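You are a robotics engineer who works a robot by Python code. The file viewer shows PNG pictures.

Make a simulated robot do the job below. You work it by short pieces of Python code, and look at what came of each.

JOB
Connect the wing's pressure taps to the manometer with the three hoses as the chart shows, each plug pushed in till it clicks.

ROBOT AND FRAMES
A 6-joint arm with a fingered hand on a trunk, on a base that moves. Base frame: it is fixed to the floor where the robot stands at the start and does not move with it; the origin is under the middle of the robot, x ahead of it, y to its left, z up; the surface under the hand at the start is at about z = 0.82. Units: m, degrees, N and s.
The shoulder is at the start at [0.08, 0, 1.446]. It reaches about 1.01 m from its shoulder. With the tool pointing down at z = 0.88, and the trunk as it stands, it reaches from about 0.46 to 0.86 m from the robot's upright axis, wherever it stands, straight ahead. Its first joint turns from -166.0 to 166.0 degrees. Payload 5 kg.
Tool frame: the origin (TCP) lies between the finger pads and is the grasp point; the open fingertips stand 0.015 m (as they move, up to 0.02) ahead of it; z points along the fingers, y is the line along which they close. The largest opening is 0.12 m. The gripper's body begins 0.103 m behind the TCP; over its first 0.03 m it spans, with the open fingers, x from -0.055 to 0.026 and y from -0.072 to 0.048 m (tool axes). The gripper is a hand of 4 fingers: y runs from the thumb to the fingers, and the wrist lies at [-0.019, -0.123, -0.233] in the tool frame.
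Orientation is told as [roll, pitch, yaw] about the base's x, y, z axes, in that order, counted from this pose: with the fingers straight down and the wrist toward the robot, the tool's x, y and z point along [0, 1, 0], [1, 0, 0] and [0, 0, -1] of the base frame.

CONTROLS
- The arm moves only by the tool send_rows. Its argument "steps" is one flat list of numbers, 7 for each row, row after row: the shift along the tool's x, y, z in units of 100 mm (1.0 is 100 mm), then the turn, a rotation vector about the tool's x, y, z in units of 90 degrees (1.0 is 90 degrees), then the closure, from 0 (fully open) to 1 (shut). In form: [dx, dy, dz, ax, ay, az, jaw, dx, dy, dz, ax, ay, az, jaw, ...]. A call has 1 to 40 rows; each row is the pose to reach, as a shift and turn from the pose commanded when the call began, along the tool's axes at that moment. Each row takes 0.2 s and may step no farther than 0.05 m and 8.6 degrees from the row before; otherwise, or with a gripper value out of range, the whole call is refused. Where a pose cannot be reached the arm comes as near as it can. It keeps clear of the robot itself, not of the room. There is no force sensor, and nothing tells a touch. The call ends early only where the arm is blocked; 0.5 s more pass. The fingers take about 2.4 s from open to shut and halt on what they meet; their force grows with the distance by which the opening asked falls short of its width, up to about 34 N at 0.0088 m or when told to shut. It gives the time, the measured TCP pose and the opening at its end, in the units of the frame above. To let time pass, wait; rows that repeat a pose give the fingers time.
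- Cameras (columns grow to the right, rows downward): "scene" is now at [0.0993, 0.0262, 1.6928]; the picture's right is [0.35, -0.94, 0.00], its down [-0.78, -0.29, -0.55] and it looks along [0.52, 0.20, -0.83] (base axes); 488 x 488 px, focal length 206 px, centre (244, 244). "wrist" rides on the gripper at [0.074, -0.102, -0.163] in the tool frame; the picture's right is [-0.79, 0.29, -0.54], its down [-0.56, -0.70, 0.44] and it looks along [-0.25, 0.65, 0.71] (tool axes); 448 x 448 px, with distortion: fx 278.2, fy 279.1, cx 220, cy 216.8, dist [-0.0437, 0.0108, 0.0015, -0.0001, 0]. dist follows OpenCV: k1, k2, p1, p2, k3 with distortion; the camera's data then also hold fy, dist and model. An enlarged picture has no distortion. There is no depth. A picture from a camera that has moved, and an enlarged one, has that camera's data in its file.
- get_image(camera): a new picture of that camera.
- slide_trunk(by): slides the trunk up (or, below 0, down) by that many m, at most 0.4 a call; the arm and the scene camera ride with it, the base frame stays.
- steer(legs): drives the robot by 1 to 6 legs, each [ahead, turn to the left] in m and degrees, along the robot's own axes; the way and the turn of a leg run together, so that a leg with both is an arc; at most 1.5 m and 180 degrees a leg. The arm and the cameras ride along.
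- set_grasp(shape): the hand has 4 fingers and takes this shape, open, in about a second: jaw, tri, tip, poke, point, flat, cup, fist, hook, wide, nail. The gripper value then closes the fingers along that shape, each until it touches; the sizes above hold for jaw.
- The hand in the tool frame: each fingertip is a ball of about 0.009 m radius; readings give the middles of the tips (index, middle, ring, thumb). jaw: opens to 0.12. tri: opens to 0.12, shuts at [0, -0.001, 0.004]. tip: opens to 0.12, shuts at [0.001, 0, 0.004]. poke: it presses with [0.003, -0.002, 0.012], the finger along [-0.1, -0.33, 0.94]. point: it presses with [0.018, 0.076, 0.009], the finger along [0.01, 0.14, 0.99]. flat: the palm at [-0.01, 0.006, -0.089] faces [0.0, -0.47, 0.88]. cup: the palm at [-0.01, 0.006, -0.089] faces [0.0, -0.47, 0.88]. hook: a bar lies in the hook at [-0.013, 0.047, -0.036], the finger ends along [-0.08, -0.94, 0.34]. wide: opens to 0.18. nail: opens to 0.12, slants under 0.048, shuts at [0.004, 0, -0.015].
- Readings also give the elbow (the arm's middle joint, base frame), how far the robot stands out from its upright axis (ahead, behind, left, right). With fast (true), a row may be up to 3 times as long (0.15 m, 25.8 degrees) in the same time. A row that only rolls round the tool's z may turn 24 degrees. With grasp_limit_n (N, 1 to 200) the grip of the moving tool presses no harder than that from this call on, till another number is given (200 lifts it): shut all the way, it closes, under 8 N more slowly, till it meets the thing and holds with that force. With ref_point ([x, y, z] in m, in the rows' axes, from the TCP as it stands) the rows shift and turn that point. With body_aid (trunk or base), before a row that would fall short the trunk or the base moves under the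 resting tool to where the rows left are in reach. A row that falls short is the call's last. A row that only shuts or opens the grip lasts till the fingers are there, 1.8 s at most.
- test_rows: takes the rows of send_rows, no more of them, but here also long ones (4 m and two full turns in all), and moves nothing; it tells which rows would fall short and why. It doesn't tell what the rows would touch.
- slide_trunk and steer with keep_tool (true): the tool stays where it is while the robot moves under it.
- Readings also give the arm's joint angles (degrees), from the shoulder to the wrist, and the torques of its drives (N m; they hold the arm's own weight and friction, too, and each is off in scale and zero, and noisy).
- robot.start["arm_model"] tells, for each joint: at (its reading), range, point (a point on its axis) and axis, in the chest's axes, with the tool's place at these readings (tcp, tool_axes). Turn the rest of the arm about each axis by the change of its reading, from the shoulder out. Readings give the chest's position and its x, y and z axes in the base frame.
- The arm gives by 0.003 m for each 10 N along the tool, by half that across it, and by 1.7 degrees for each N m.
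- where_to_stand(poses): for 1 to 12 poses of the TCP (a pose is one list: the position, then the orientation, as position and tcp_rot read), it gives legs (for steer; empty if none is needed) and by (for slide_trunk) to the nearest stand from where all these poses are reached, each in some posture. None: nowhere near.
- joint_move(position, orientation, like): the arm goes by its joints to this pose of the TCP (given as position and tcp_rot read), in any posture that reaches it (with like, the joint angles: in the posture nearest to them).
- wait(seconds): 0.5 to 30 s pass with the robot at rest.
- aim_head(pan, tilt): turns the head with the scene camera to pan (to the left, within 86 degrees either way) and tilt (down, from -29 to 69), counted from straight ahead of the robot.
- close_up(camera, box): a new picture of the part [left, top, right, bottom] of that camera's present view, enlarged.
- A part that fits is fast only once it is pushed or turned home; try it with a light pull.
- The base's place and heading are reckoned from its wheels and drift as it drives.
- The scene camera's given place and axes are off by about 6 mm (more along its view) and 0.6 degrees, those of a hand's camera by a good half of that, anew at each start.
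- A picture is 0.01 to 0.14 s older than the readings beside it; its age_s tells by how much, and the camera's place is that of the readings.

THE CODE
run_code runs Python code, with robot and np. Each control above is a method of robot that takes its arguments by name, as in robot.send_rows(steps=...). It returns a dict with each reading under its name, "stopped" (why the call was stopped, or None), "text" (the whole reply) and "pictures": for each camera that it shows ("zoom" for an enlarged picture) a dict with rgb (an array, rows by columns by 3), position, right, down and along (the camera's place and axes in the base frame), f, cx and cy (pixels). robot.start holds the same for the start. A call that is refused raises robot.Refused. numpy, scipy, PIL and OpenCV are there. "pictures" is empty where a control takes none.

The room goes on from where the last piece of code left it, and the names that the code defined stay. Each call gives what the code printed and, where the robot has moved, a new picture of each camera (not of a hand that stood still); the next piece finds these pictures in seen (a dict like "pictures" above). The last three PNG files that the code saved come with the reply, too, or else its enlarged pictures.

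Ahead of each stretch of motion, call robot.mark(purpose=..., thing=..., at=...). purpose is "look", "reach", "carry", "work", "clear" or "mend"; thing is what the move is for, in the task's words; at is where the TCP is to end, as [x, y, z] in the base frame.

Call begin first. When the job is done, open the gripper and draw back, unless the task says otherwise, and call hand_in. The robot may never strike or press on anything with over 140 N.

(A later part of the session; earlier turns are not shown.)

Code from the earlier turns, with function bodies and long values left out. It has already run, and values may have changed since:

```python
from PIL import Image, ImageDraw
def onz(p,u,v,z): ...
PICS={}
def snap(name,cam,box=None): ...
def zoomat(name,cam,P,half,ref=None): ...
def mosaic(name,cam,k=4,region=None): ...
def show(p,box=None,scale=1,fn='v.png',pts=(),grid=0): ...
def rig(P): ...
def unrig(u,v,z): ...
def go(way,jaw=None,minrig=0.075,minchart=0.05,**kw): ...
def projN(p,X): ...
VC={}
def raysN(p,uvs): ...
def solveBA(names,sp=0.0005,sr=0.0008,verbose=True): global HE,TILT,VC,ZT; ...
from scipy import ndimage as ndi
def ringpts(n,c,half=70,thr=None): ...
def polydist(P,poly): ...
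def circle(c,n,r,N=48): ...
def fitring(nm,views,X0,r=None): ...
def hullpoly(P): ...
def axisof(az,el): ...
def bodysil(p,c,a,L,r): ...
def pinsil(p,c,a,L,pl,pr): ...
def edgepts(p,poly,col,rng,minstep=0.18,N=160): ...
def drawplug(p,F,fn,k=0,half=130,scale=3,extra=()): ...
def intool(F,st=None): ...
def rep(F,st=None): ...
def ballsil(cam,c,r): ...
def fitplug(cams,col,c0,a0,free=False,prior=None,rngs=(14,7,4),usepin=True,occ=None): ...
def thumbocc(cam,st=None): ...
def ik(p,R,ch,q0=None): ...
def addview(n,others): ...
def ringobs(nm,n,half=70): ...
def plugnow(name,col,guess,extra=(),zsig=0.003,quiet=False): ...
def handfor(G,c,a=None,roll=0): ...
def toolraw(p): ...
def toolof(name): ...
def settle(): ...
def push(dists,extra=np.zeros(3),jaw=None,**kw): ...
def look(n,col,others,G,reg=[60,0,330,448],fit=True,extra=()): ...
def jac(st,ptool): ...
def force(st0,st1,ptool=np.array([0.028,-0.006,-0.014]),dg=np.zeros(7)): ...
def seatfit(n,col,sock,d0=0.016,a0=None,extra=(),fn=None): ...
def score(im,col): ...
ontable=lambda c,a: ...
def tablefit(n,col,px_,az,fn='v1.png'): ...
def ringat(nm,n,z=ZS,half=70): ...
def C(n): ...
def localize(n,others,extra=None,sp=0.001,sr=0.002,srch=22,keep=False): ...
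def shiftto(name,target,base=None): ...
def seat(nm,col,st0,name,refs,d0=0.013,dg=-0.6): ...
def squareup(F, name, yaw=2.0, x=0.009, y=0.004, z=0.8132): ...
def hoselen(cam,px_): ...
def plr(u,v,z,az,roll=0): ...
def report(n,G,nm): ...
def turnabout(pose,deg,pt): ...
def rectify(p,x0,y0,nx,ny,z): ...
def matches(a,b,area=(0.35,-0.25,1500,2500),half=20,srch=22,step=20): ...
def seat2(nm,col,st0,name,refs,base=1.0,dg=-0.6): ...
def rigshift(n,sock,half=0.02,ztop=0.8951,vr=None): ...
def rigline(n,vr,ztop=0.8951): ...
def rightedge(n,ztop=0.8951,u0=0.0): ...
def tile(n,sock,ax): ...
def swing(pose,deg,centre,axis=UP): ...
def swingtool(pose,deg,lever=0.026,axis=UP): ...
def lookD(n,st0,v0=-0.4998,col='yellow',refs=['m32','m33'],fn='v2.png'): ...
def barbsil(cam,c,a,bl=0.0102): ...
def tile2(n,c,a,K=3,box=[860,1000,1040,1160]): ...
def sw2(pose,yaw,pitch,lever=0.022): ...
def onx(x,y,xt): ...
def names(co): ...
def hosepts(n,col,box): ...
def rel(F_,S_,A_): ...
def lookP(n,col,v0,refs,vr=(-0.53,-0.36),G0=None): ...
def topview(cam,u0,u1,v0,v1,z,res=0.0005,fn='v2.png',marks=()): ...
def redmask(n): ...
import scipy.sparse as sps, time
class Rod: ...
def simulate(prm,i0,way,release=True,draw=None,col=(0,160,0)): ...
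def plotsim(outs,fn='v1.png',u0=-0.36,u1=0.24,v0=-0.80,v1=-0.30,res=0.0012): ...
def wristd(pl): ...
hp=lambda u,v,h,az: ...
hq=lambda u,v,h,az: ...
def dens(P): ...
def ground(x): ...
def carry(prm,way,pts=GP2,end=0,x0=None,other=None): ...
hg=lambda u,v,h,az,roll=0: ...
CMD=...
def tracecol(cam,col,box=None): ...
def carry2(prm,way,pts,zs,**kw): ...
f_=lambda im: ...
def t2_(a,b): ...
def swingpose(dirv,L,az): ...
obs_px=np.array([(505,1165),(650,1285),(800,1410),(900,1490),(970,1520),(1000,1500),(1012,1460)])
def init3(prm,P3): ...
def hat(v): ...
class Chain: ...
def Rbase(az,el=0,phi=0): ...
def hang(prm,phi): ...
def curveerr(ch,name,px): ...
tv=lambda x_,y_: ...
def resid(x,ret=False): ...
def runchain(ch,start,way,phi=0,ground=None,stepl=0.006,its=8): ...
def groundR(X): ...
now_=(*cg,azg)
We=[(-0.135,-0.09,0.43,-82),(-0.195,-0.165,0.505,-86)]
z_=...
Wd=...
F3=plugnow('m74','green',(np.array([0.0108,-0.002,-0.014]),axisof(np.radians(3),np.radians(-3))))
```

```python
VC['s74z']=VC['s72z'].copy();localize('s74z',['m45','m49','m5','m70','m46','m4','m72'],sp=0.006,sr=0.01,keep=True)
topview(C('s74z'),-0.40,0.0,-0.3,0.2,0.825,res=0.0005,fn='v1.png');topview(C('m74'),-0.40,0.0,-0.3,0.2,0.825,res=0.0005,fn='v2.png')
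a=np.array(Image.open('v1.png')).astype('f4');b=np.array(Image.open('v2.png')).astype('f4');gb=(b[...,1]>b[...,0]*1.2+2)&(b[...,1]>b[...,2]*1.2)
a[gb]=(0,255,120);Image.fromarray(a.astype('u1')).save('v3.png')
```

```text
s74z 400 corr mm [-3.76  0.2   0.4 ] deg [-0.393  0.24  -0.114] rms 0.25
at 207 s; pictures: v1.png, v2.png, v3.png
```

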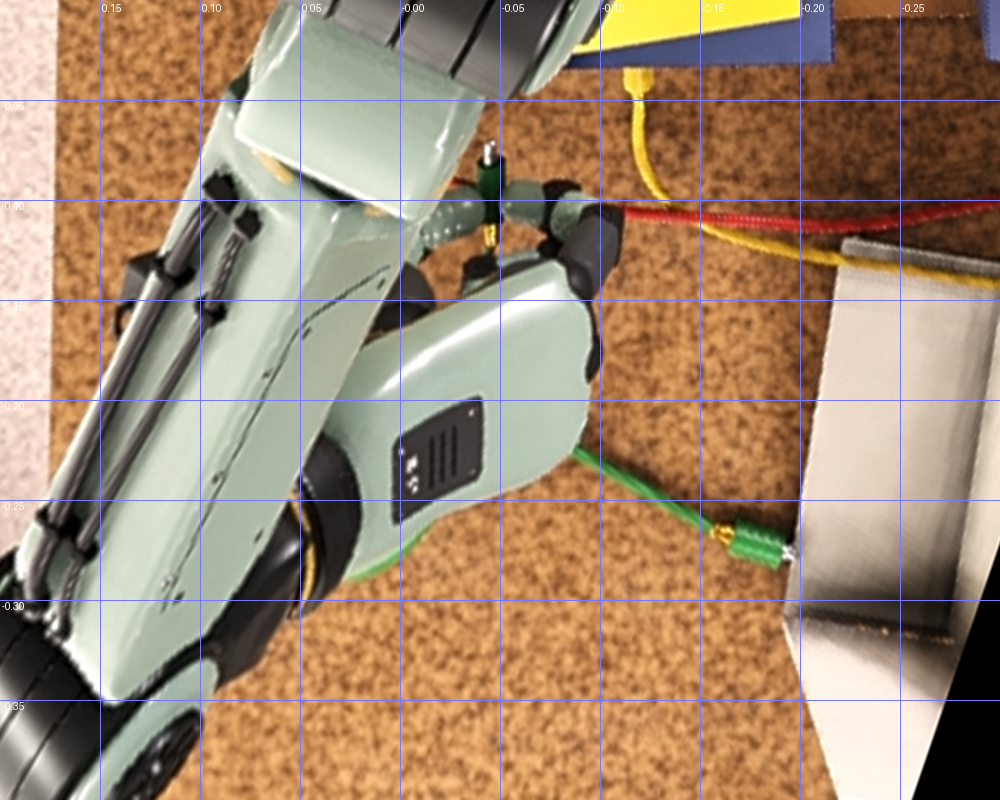

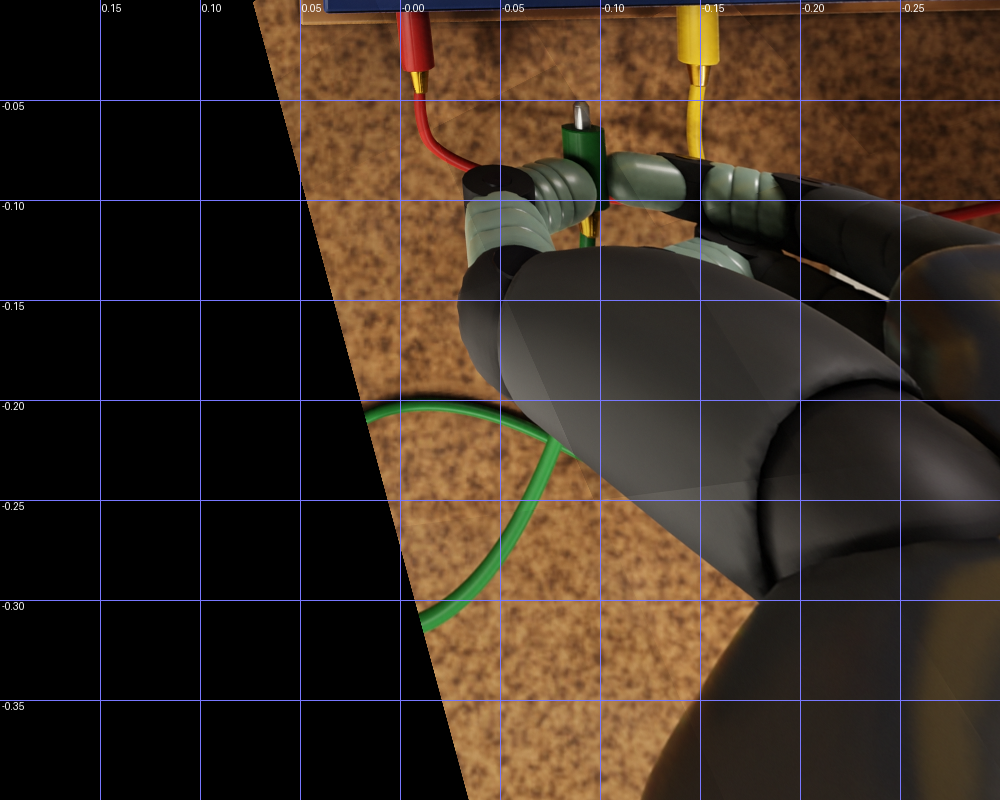

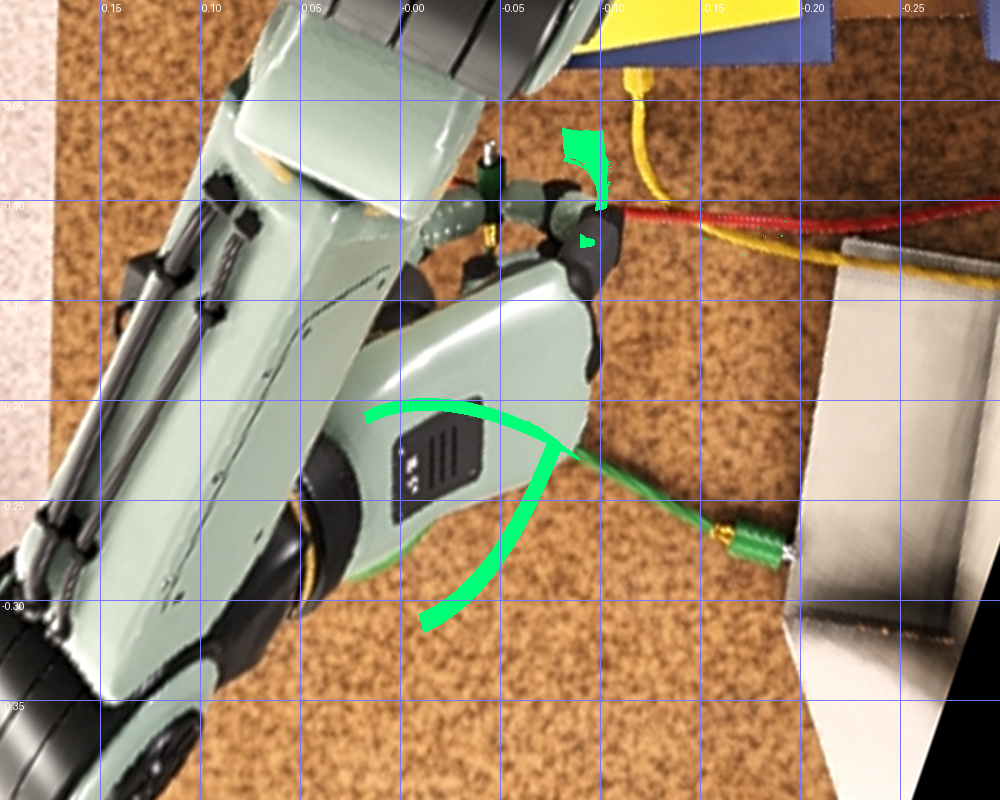

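```python
Wlast=[(-0.135,-0.09,0.43,-82),(-0.195,-0.165,0.505,-86),(-0.178,-0.155,0.45,-85),(-0.17,-0.135,0.37,-80),(-0.115,-0.065,0.20,-55),(-0.062,-0.056,0.10,-14),(-0.055,-0.058,0.073,-2)]
tvw=lambda x_,y_:projN(C('m74'),unrig(0.0-y_*0.0005,0.2-x_*0.0005,0.825))[0];tvs=lambda x_,y_:projN(C('s74z'),unrig(0.0-y_*0.0005,0.2-x_*0.0005,0.825))[0]
o74w=np.array([tvw(*q) for q in [(370,415),(430,404),(500,415),(560,445),(530,500),(495,570),(430,622)]]);o74s=np.array([tvs(*q) for q in [(580,455),(650,493),(715,530),(755,545),(410,548),(360,577)]])
o73=np.array([(395,972),(420,968),(480,995),(560,1042),(605,1070),(640,1045),(660,1022)])
outs=[];t0=time.time();FITS=[]
for prm in [(0.15,0.8,0.5,1.0,0.8),(0.165,0.8,0.4,0.85,0.6)]:
  for phi in (30,60,90,120,-60,-100):
    ch=hang(prm,phi)
    for i in range(6): ch.step(its=12)
    e72=np.sqrt((curveerr(ch,'m72',obs_px)**2).mean())
    out=runchain(ch,now_,Wlast[:2],phi);e73=np.sqrt((curveerr(ch,'m73',o73)**2).mean());hg1=ch.plug()
    out+=runchain(ch,Wlast[1],Wlast[2:],phi,ground=groundR);outs.append(out);FITS.append((prm,phi,ch))
    print(prm,phi,'e72',e72.round(),'e73',e73.round(),hg1,'end',ch.plug(),'e74',np.sqrt((curveerr(ch,'m74',o74w)**2).mean()).round(),np.sqrt((curveerr(ch,'s74z',o74s)**2).mean()).round())
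plotsim(outs,u0=-0.40,u1=0.1,v0=-0.45,v1=0.25,res=0.0018)
```

```text
(0.15, 0.8, 0.5, 1.0, 0.8) 30 e72 21.0 e73 70.0 [-229, -68, 33, 176, -87] end [-221, -46, 6, -95, 1] e74 135.0 57.0
(0.15, 0.8, 0.5, 1.0, 0.8) 60 e72 29.0 e73 68.0 [-223, -52, 27, 139, -87] end [-220, -31, 6, -95, 1] e74 144.0 64.0
(0.15, 0.8, 0.5, 1.0, 0.8) 90 e72 64.0 e73 45.0 [-204, -42, 24, 94, -87] end [-206, -21, 6, -87, -1] e74 169.0 73.0
(0.15, 0.8, 0.5, 1.0, 0.8) 120 e72 42.0 e73 77.0 [-183, -50, 27, 49, -87] end [-174, -32, 6, -134, 0] e74 219.0 78.0
(0.15, 0.8, 0.5, 1.0, 0.8) -60 e72 30.0 e73 83.0 [-209, -92, 45, -107, -88] end [-201, -67, 6, -99, -2] e74 127.0 54.0
(0.15, 0.8, 0.5, 1.0, 0.8) -100 e72 33.0 e73 80.0 [-197, -92, 46, -79, -88] end [-190, -67, 6, -102, -1] e74 116.0 54.0
(0.165, 0.8, 0.4, 0.85, 0.6) 30 e72 37.0 e73 77.0 [-242, -66, 52, -151, -82] end [-231, -43, 6, -89, 1] e74 125.0 56.0
(0.165, 0.8, 0.4, 0.85, 0.6) 60 e72 35.0 e73 73.0 [-246, -44, 45, 176, -82] end [-241, -24, 6, -96, 1] e74 152.0 64.0
(0.165, 0.8, 0.4, 0.85, 0.6) 90 e72 43.0 e73 55.0 [-206, -7, 34, 94, -81] end [-230, 4, 6, -105, 0] e74 191.0 80.0
(0.165, 0.8, 0.4, 0.85, 0.6) 120 e72 28.0 e73 104.0 [-161, -38, 45, 12, -82] end [-151, -8, 6, 10, 0] e74 137.0 19.0
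(0.165, 0.8, 0.4, 0.85, 0.6) -60 e72 26.0 e73 85.0 [-211, -86, 62, -99, -82] end [-200, -60, 6, -92, 0] e74 100.0 56.0
(0.165, 0.8, 0.4, 0.85, 0.6) -100 e72 23.0 e73 90.0 [-197, -86, 63, -82, -82] end [-187, -60, 6, -93, 0] e74 75.0 57.0
at 207 s; pictures: v1.png
```

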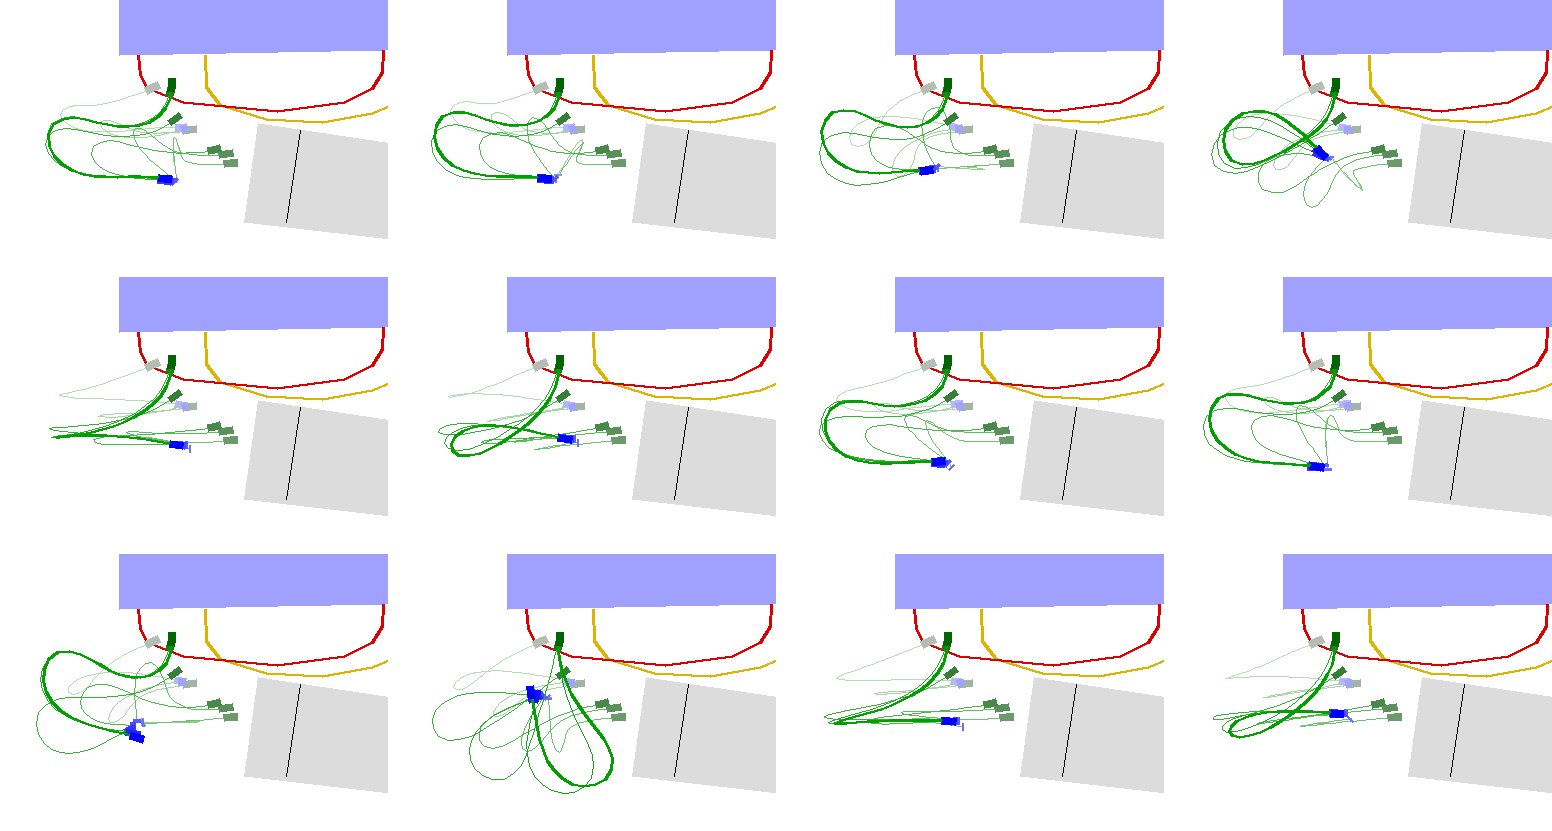

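```python
def replay(prm,phi):
    ch=hang(prm,phi)
    for i in range(8): ch.step(its=12)
    rms=lambda n_,o_:np.sqrt((curveerr(ch,n_,o_)**2).mean())
    e72=rms('m72',obs_px);p72=ch.plug()
    out=runchain(ch,now_,Wlast[:2],phi,stepl=0.01);e73=rms('m73',o73);hg1=ch.plug()
    out+=runchain(ch,Wlast[1],Wlast[2:],phi,ground=groundR,stepl=0.008);e74=rms('m74',o74w);pl=ch.plug()
    cost=(e72/20)**2+(e73/25)**2+(e74/40)**2+((pl[0]+272)**2+(pl[1]+178)**2)/30**2+((hg1[0]+243)**2+(hg1[1]+107)**2)/20**2
    return cost,(prm,phi,round(e72),round(e73),round(e74),p72,hg1,pl),ch,out
rs=np.random.RandomState(1);RES2=[];t0=time.time()
while time.time()-t0<100:
    prm=(round(rs.uniform(0.12,0.19),3),round(rs.uniform(0.15,0.7),2),round(rs.uniform(0.1,0.6),2),round(rs.uniform(0.6,1.0),2),round(rs.uniform(0.4,1.2),2));phi=round(rs.uniform(-170,30))
    try: RES2.append(replay(prm,phi))
    except Exception as e: pass
RES2.sort(key=lambda r:r[0]);print(len(RES2))
for r_ in RES2[:10]: print(round(r_[0],1),r_[1])
plotsim([r_[3] for r_ in RES2[:8]],u0=-0.40,u1=0.1,v0=-0.45,v1=0.25,res=0.0018)
```

```text
48
12.0 ((0.166, 0.3, 0.23, 0.94, 0.82), -10, 39, 41, 57, [-130, -61, 15, -88, -41], [-250, -97, 99, -118, -71], [-219, -177, 6, -69, 0])
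13.4 ((0.154, 0.48, 0.11, 0.84, 0.75), -9, 30, 45, 71, [-129, -75, 14, -89, -35], [-266, -107, 94, -125, -66], [-254, -125, 6, -85, 1])
21.5 ((0.168, 0.61, 0.11, 0.9, 1.19), -20, 44, 51, 77, [-149, -47, 16, -94, -43], [-285, -117, 140, -122, -56], [-262, -119, 7, -96, -1])
22.1 ((0.154, 0.18, 0.39, 0.66, 0.87), -30, 31, 84, 85, [-129, -73, 11, -90, -27], [-221, -76, 35, -134, -86], [-263, -189, 6, -70, 1])
23.7 ((0.164, 0.27, 0.48, 0.63, 0.61), -9, 29, 87, 62, [-128, -73, 11, -88, -27], [-223, -68, 34, -143, -86], [-249, -140, 6, -65, 0])
24.9 ((0.121, 0.16, 0.11, 0.7, 1.09), -62, 44, 67, 74, [-132, -90, 10, -101, -17], [-216, -109, 31, -110, -83], [-191, -192, 6, -54, 1])
26.9 ((0.181, 0.64, 0.14, 0.62, 0.54), 6, 41, 47, 97, [-128, -74, 13, -84, -33], [-275, -68, 92, -132, -68], [-313, -110, 6, -92, 1])
28.6 ((0.182, 0.35, 0.55, 0.85, 0.41), 16, 62, 72, 43, [-128, -73, 14, -86, -38], [-224, -73, 66, -113, -82], [-205, -150, 6, -58, 0])
29.7 ((0.134, 0.63, 0.11, 0.87, 0.73), -58, 38, 72, 90, [-130, -75, 13, -98, -31], [-220, -121, 63, -104, -75], [-208, -103, 7, -103, -1])
29.9 ((0.134, 0.38, 0.27, 0.92, 1.1), 11, 27, 64, 118, [-129, -74, 12, -91, -29], [-236, -73, 32, -175, -86], [-251, -86, 6, -94, 1])
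at 207 s; pictures: v1.png
```

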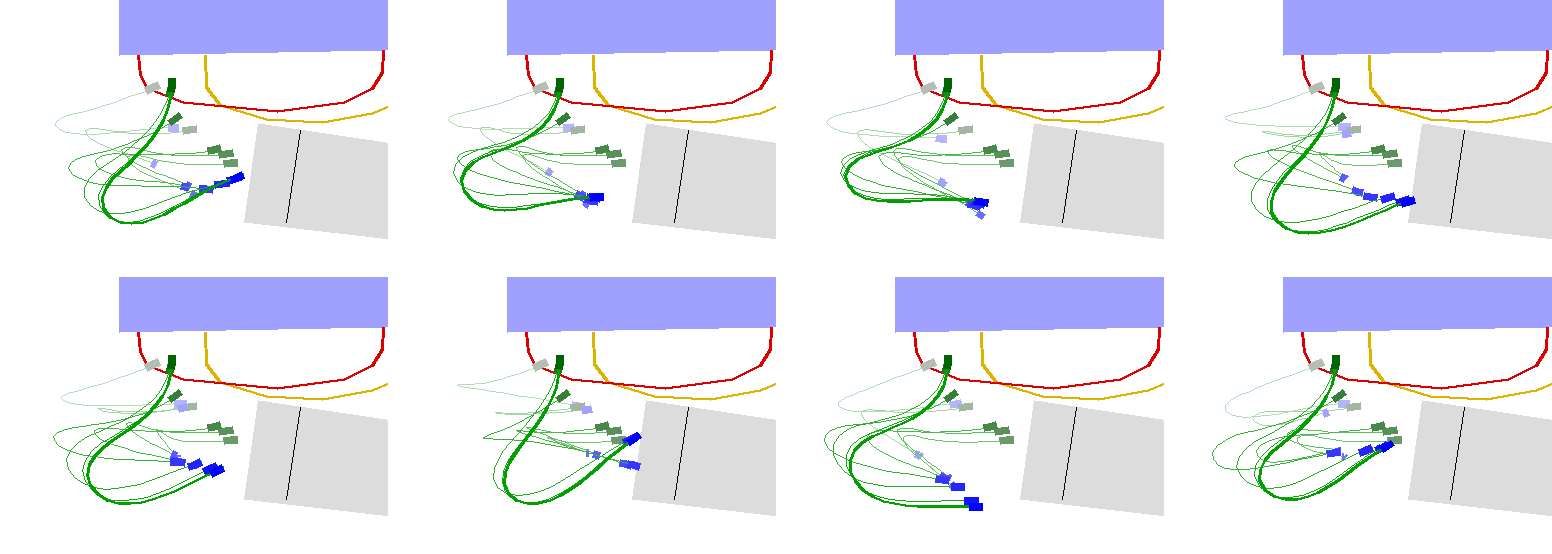

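```python
Wu=[hg(-0.066,-0.056,0.11,-16,5),hg(-0.11,-0.06,0.21,-55,0),hg(-0.115,-0.035,0.375,-70)]
robot.mark(purpose='mend',thing='green hose: uncross it and draw its free plug away from the chart',at=[float(x) for x in Wu[-1][0]])
go(Wu,start=CMD,ref=CMD,v=0.028,w=6)
settle();mosaic('m75','wrist',3,[0,100,340,448]);show(PICS['m75'],[0,300,1020,1344],0.9,'v1.png',grid=100)
snap('s75z','scene',[140,190,280,330]);Image.fromarray(PICS['s75z']['rgb']).resize((900,900),Image.BICUBIC).save('v2.png')
```

```text
{'err': np.float64(0.0), 'arm_rig': np.float64(0.204), 'arm_chart': np.float64(0.271), 'cam_chart': np.float64(0.26), 'cam_rig': np.float64(0.125), 'hand_chart': np.float64(0.107)} q end [   1.   38.    0.   97.   28. -106.  -33.] elbow 49.0 97.0 J5 106.0 J6 111.0
t 211.0 stopped None pos [0.6083 0.5443 1.1819] rot [0.2, 0.1, -152.6] err mm [-1.8  1.4 -0.1] deg [-0.13 -0.18  0.2 ] gap 0.0048 chest z 1.4966
  q [1.6, 38.7, 0.0, 96.3, 28.2, -106.4, -33.1] tau [-1.59, 27.34, 0.42, 7.29, 0.96, 0.79, 0.02] tips [0.0049, 0.0095, -0.0136] [0.0034, -0.0157, -0.0171] {"joints allow a turn about the tool's z of": [100.0, -30.0]}
at 211 s; pictures: scene, wrist, v1.png, v2.png
```

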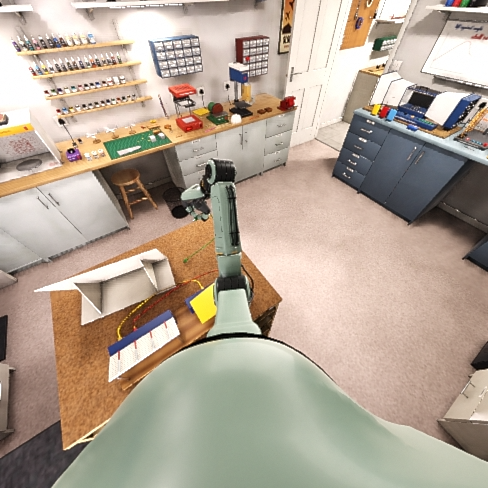

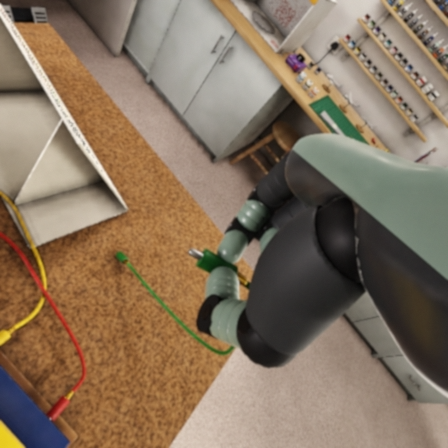

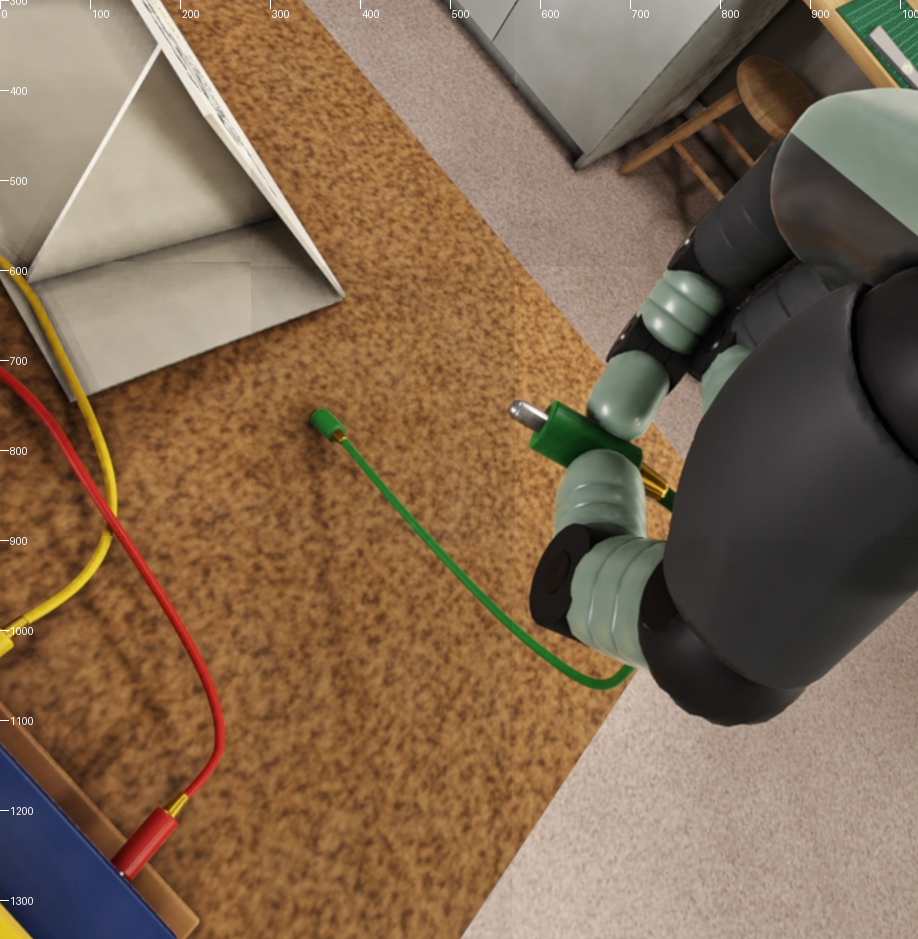

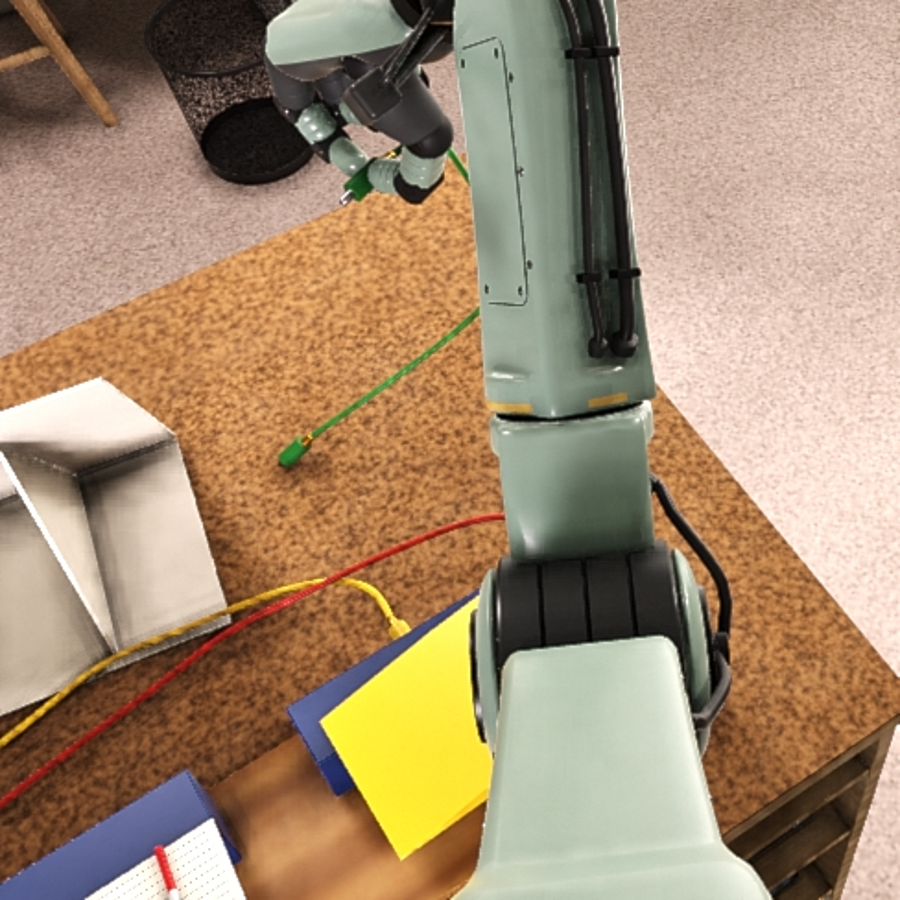

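```python
print('G1 now',rig(onz(C('m75'),363,768,0.834)))
Wv=[hg(-0.09,-0.01,0.30,-76,-6),hg(-0.072,-0.015,0.17,-80,-12),hg(-0.068,-0.03,0.095,-74,-12)]
robot.mark(purpose='carry',thing='first green plug to the TOP tap',at=[float(x) for x in hg(-0.052,-0.06,0.075,-1,6)[0]])
go(Wv,start=CMD,ref=CMD,v=0.026,w=5.5)
settle();mosaic('m76','wrist',3,[0,0,448,448]);show(PICS['m76'],None,0.7,'v1.png',grid=100)
snap('s76z','scene',[140,190,280,330]);Image.fromarray(PICS['s76z']['rgb']).resize((900,900),Image.BICUBIC).save('v2.png')
```

```text
G1 now [-0.2306 -0.1204  0.834 ]
{'err': np.float64(0.0), 'arm_rig': np.float64(0.161), 'arm_chart': np.float64(0.359), 'cam_chart': np.float64(0.283), 'cam_rig': np.float64(0.105), 'hand_chart': np.float64(0.176)} q end [  8.  13.   0.  83.  40. -66. -57.] elbow 83.0 100.0 J5 105.0 J6 57.0
t 214.2 stopped None pos [0.6537 0.5554 0.9011] rot [0.0, -12.1, -156.4] err mm [-2.9  1.4 -0.9] deg [-0.04  0.09  0.4 ] gap 0.0045 chest z 1.4966
  q [8.0, 13.7, 0.0, 81.7, 40.1, -65.5, -58.0] tau [-0.11, 19.29, 0.77, 8.53, 1.62, 0.39, 0.06] tips [0.0049, 0.0095, -0.0136] [0.0042, -0.0152, -0.0165] {"joints allow a turn about the tool's z of": [210.0, -100.0]}
at 214 s; pictures: scene, wrist, v1.png, v2.png
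```

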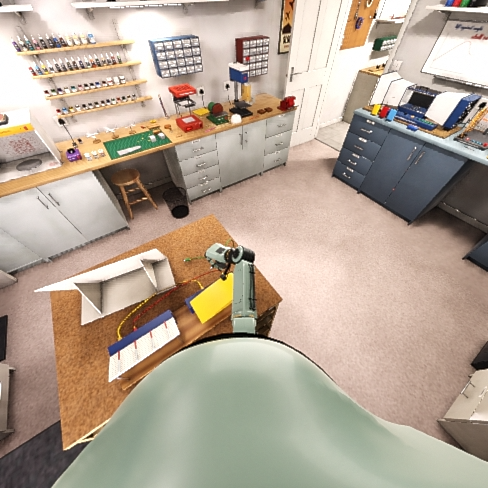

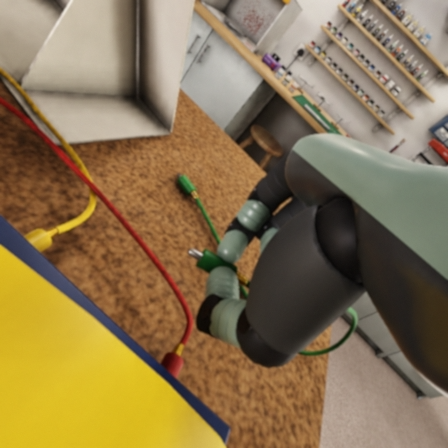

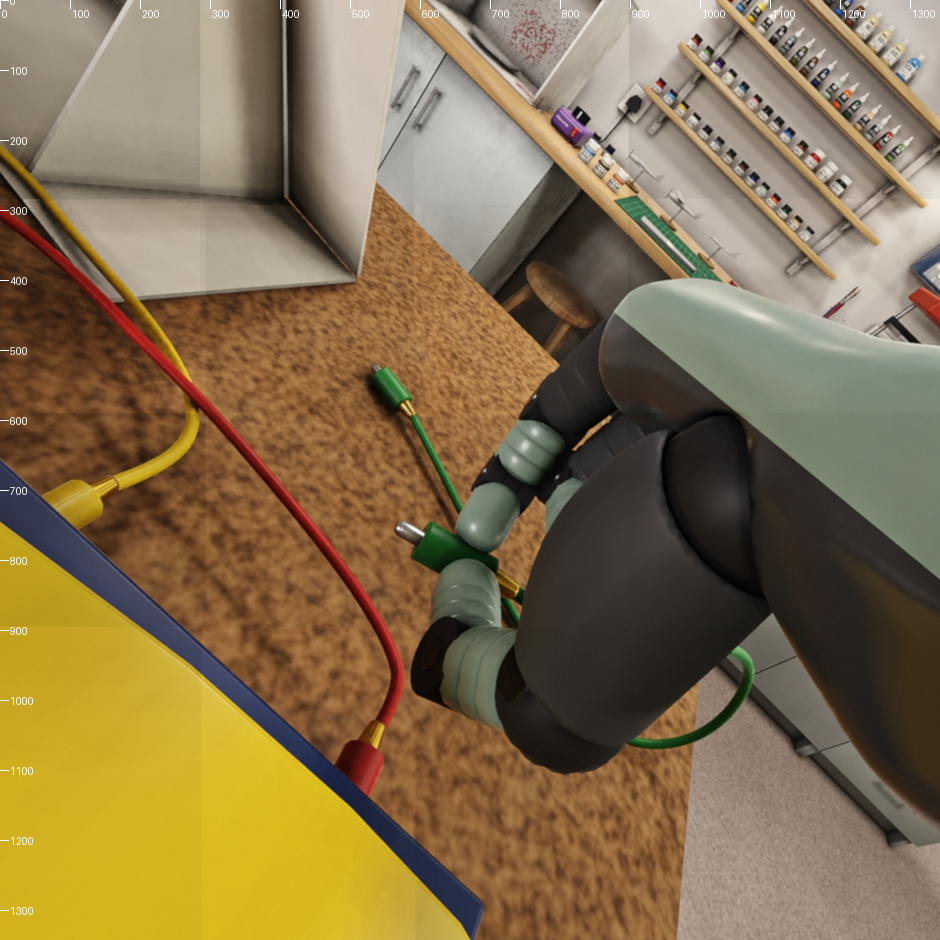

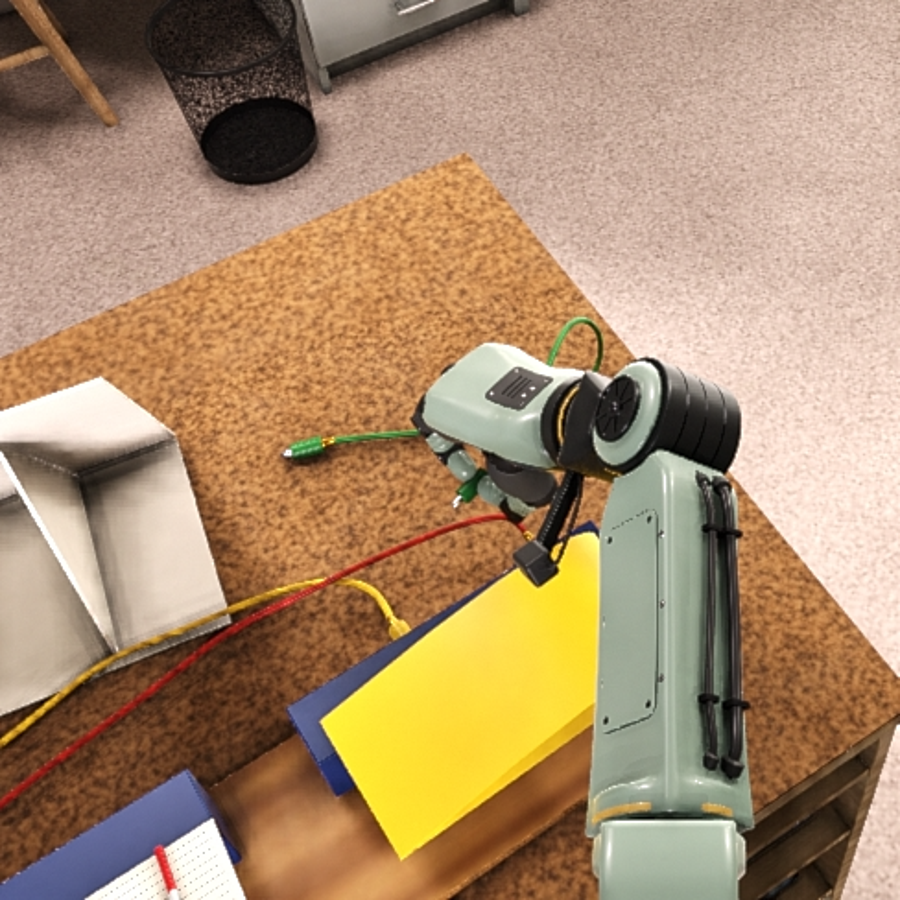

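```python
go([hg(-0.068,-0.04,0.085,-40,-6),hg(-0.054,-0.06,0.07,-3,6)],start=CMD,ref=CMD,v=0.02,w=6)
settle();mosaic('m77','wrist',4,[0,0,448,448]);localize('m77',['m4','m5','m6','m7','m21','m45','m46','m49','m70'])
show(PICS['m77'],None,0.5,'v2.png',grid=100)
snap('s77z','scene',[150,200,280,330]);Image.fromarray(PICS['s77z']['rgb']).resize((900,900),Image.BICUBIC).save('v3.png')
pv,Rv=toolof('m77');cam=C('m77');c_=projN(cam,pv+Rv@np.array([0.012,-0.002,-0.014]))[0].astype(int)
I=Image.fromarray(f_(np.clip(cam['rgb'][c_[1]-130:c_[1]+130,c_[0]-150:c_[0]+150]*1.3,0,255))).resize((1050,910),Image.BICUBIC);I.save('v1.png');print(c_)
```

```text
{'err': np.float64(0.0), 'arm_rig': np.float64(0.161), 'arm_chart': np.float64(0.268), 'cam_chart': np.float64(0.294), 'cam_rig': np.float64(0.105), 'hand_chart': np.float64(0.129)} q end [  -1.   38.    0.   46.   29.  -96. -113.] elbow 46.0 81.0 J5 96.0 J6 113.0
t 217.4 stopped None pos [0.666  0.5176 0.8774] rot [0.1, 5.6, -85.4] err mm [-2.9  0.5  0.4] deg [-0.39 -0.13  0.39] gap 0.0045 chest z 1.4966
  q [-1.1, 38.4, 0.0, 44.5, 28.7, -95.5, -113.2] tau [-0.3, 27.56, 0.59, 7.47, 1.57, -0.63, -0.01] tips [0.0049, 0.0095, -0.0136] [0.0042, -0.0152, -0.0165] {"joints allow a turn about the tool's z of": [230.0, -20.0]}
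m77 400 corr mm [ 0.04  0.98 -1.74] deg [0.022 0.073 0.052] rms 0.55
[ 858 1048]
at 217 s; pictures: scene, wrist, v2.png, v3.png, v1.png
```

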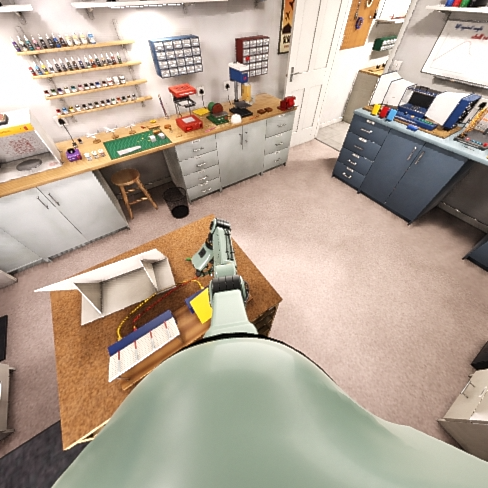

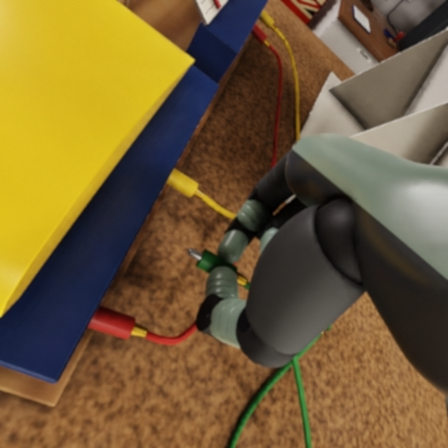

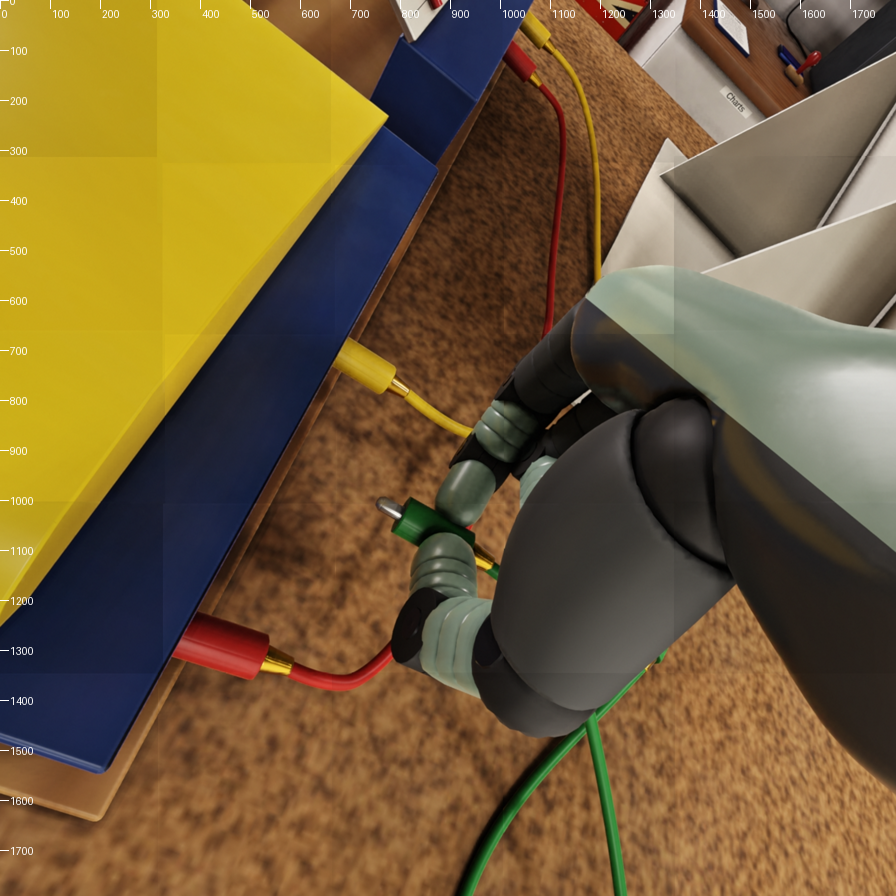

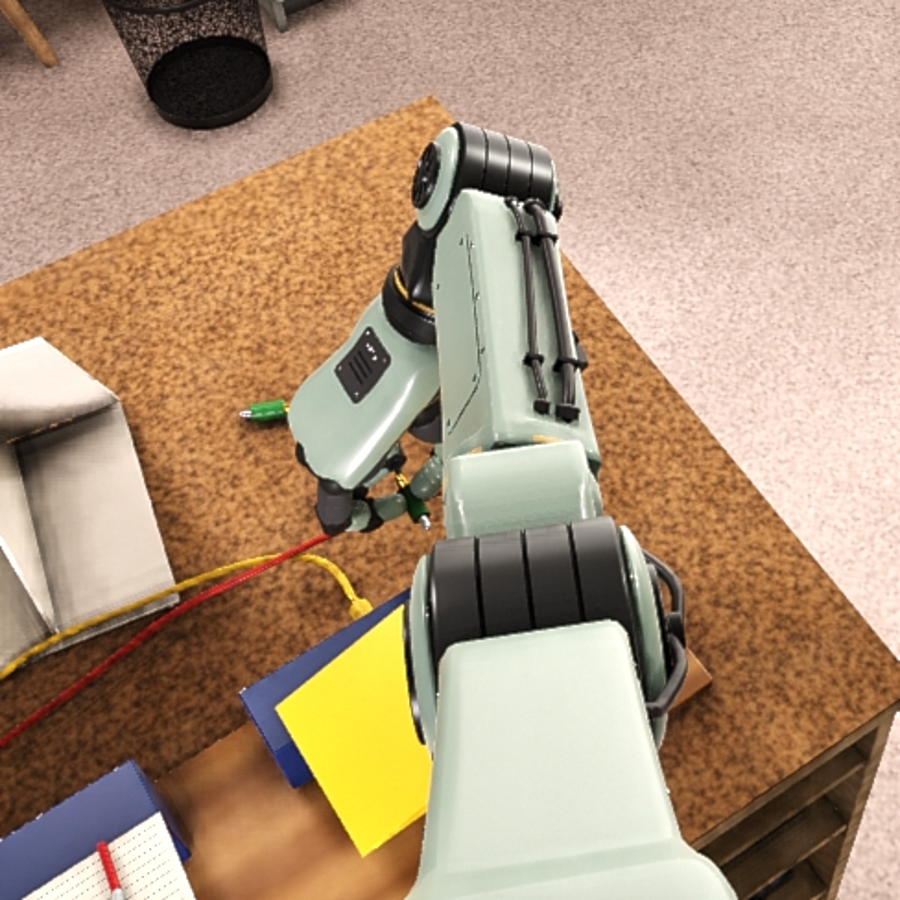

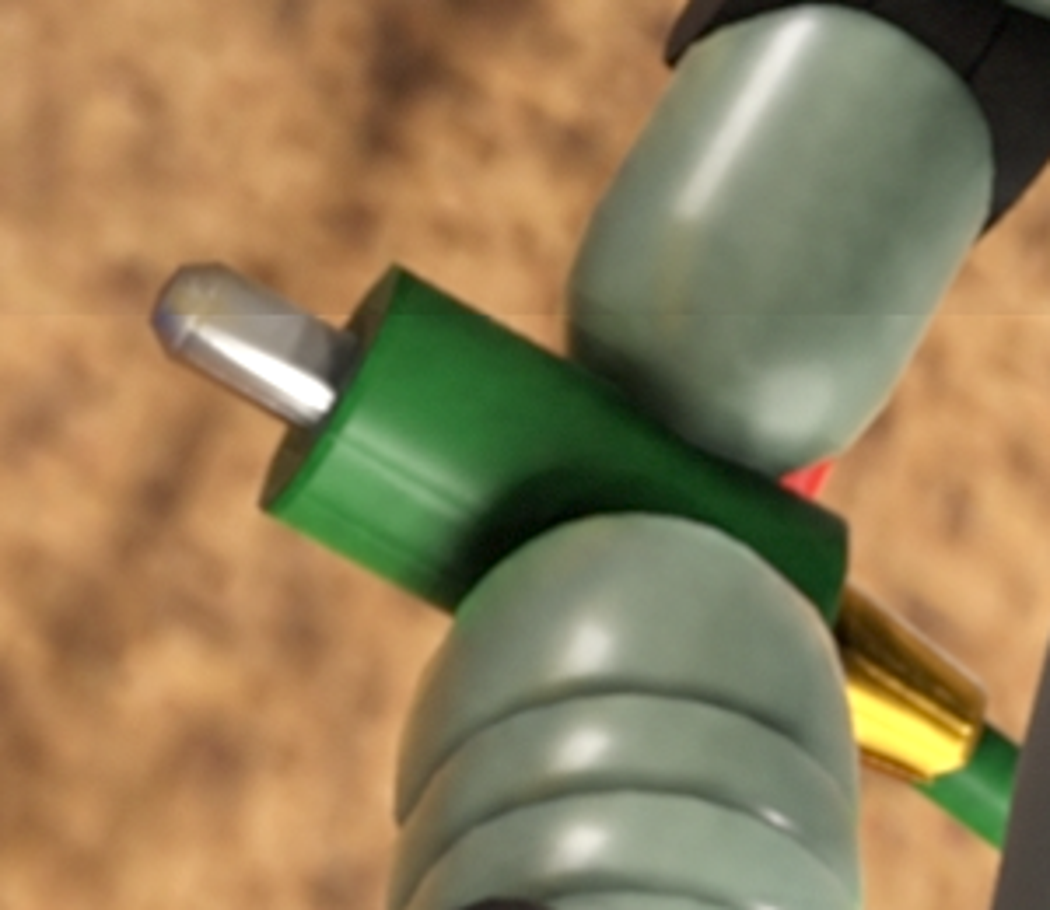

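```python
cam=C('m77');o_=np.array([c_[0]-150,c_[1]-130])
for nm,q in [('face1',(375,310)),('face2',(283,470)),('body',(450,400)),('dark',(800,550)),('table',(300,250)),('finger',(620,600)),('idx',(700,380)),('pin',(250,320))]:
    x_,y_=(o_+np.array(q)/3.5).astype(int);print(nm,cam['rgb'][y_-1:y_+2,x_-1:x_+2].reshape(-1,3).mean(0).round())
_score1=score
def score(im,col):
    if col=='green':
        im=im.astype('f4');r,g_,b=im[...,0],im[...,1],im[...,2];s=r+g_+b+8
        return np.minimum(np.minimum((g_-0.84*r)/s*5,(g_-1.27*b)/s*5),0.45)
    return _score1(im,col)
for n_ in PICS: PICS[n_].pop('sc',None)
VC['s77z']=VC['s74z'].copy();localize('s77z',['m45','m49','m5','m70','m46','m4','m72'],sp=0.006,sr=0.01,keep=True)
pv,Rv=toolof('m77');zoomat('s77p','scene',pv+Rv@np.array([0.01,0,-0.014]),40);VC['s77p']=VC['s77z'].copy();localize('s77p',['m45','m49','m5','m70','m46','m4','m72','m77'],sp=0.006,sr=0.01,keep=True)
g0=(np.array([0.009,-0.002,-0.0125]),axisof(np.radians(3),np.radians(7)))
F3=plugnow('m77','green',g0);F4=plugnow('m77','green',F3['G'],extra=[C('s77p')]);F5=plugnow('m77','green',F4['G'],extra=[C('s77p')],zsig=None)
drawplug(C('m77'),F4,'v1.png',half=150);drawplug(C('s77p'),F4,'v2.png',k=1,half=45,scale=9)
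```

```text
face1 [36. 32. 15.]
face2 [40. 33. 14.]
body [21. 66. 22.]
dark [ 7. 28.  8.]
table [119.  77.  41.]
finger [ 94. 100.  81.]
idx [53. 61. 43.]
pin [104.  96.  84.]
s77z 400 corr mm [-3.73  1.47  0.1 ] deg [-0.459  0.25  -0.077] rms 0.25
s77p 400 corr mm [-3.12  0.9   0.67] deg [-0.437  0.284 -0.085] rms 0.3
plug rig mm [-57.2 -57.3 886.6] az/el [ -8.3 -14.7] | tool mm [  7.7  -1.5 -10. ] yaw/pitch [ 7.2 14.1] [(73, 39)] 0.56 [25.7   6.92  9.32  2.54]
plug rig mm [-56.7 -56.9 887.5] az/el [-1.7 -3.8] | tool mm [  8.2  -2.1 -10.9] yaw/pitch [-0.5  3.9] [(68, 21), (99, 37)] 0.59 [25.69  6.77  9.3   2.65]
plug rig mm [-57.6 -58.  885.5] az/el [2.5 3.5] | tool mm [ 7.4 -0.8 -9. ] yaw/pitch [-5.3 -2.9] [(68, 19), (96, 31)] 0.66 [25.7   6.81  9.32  2.69]
at 217 s; pictures: v1.png, v2.png
```

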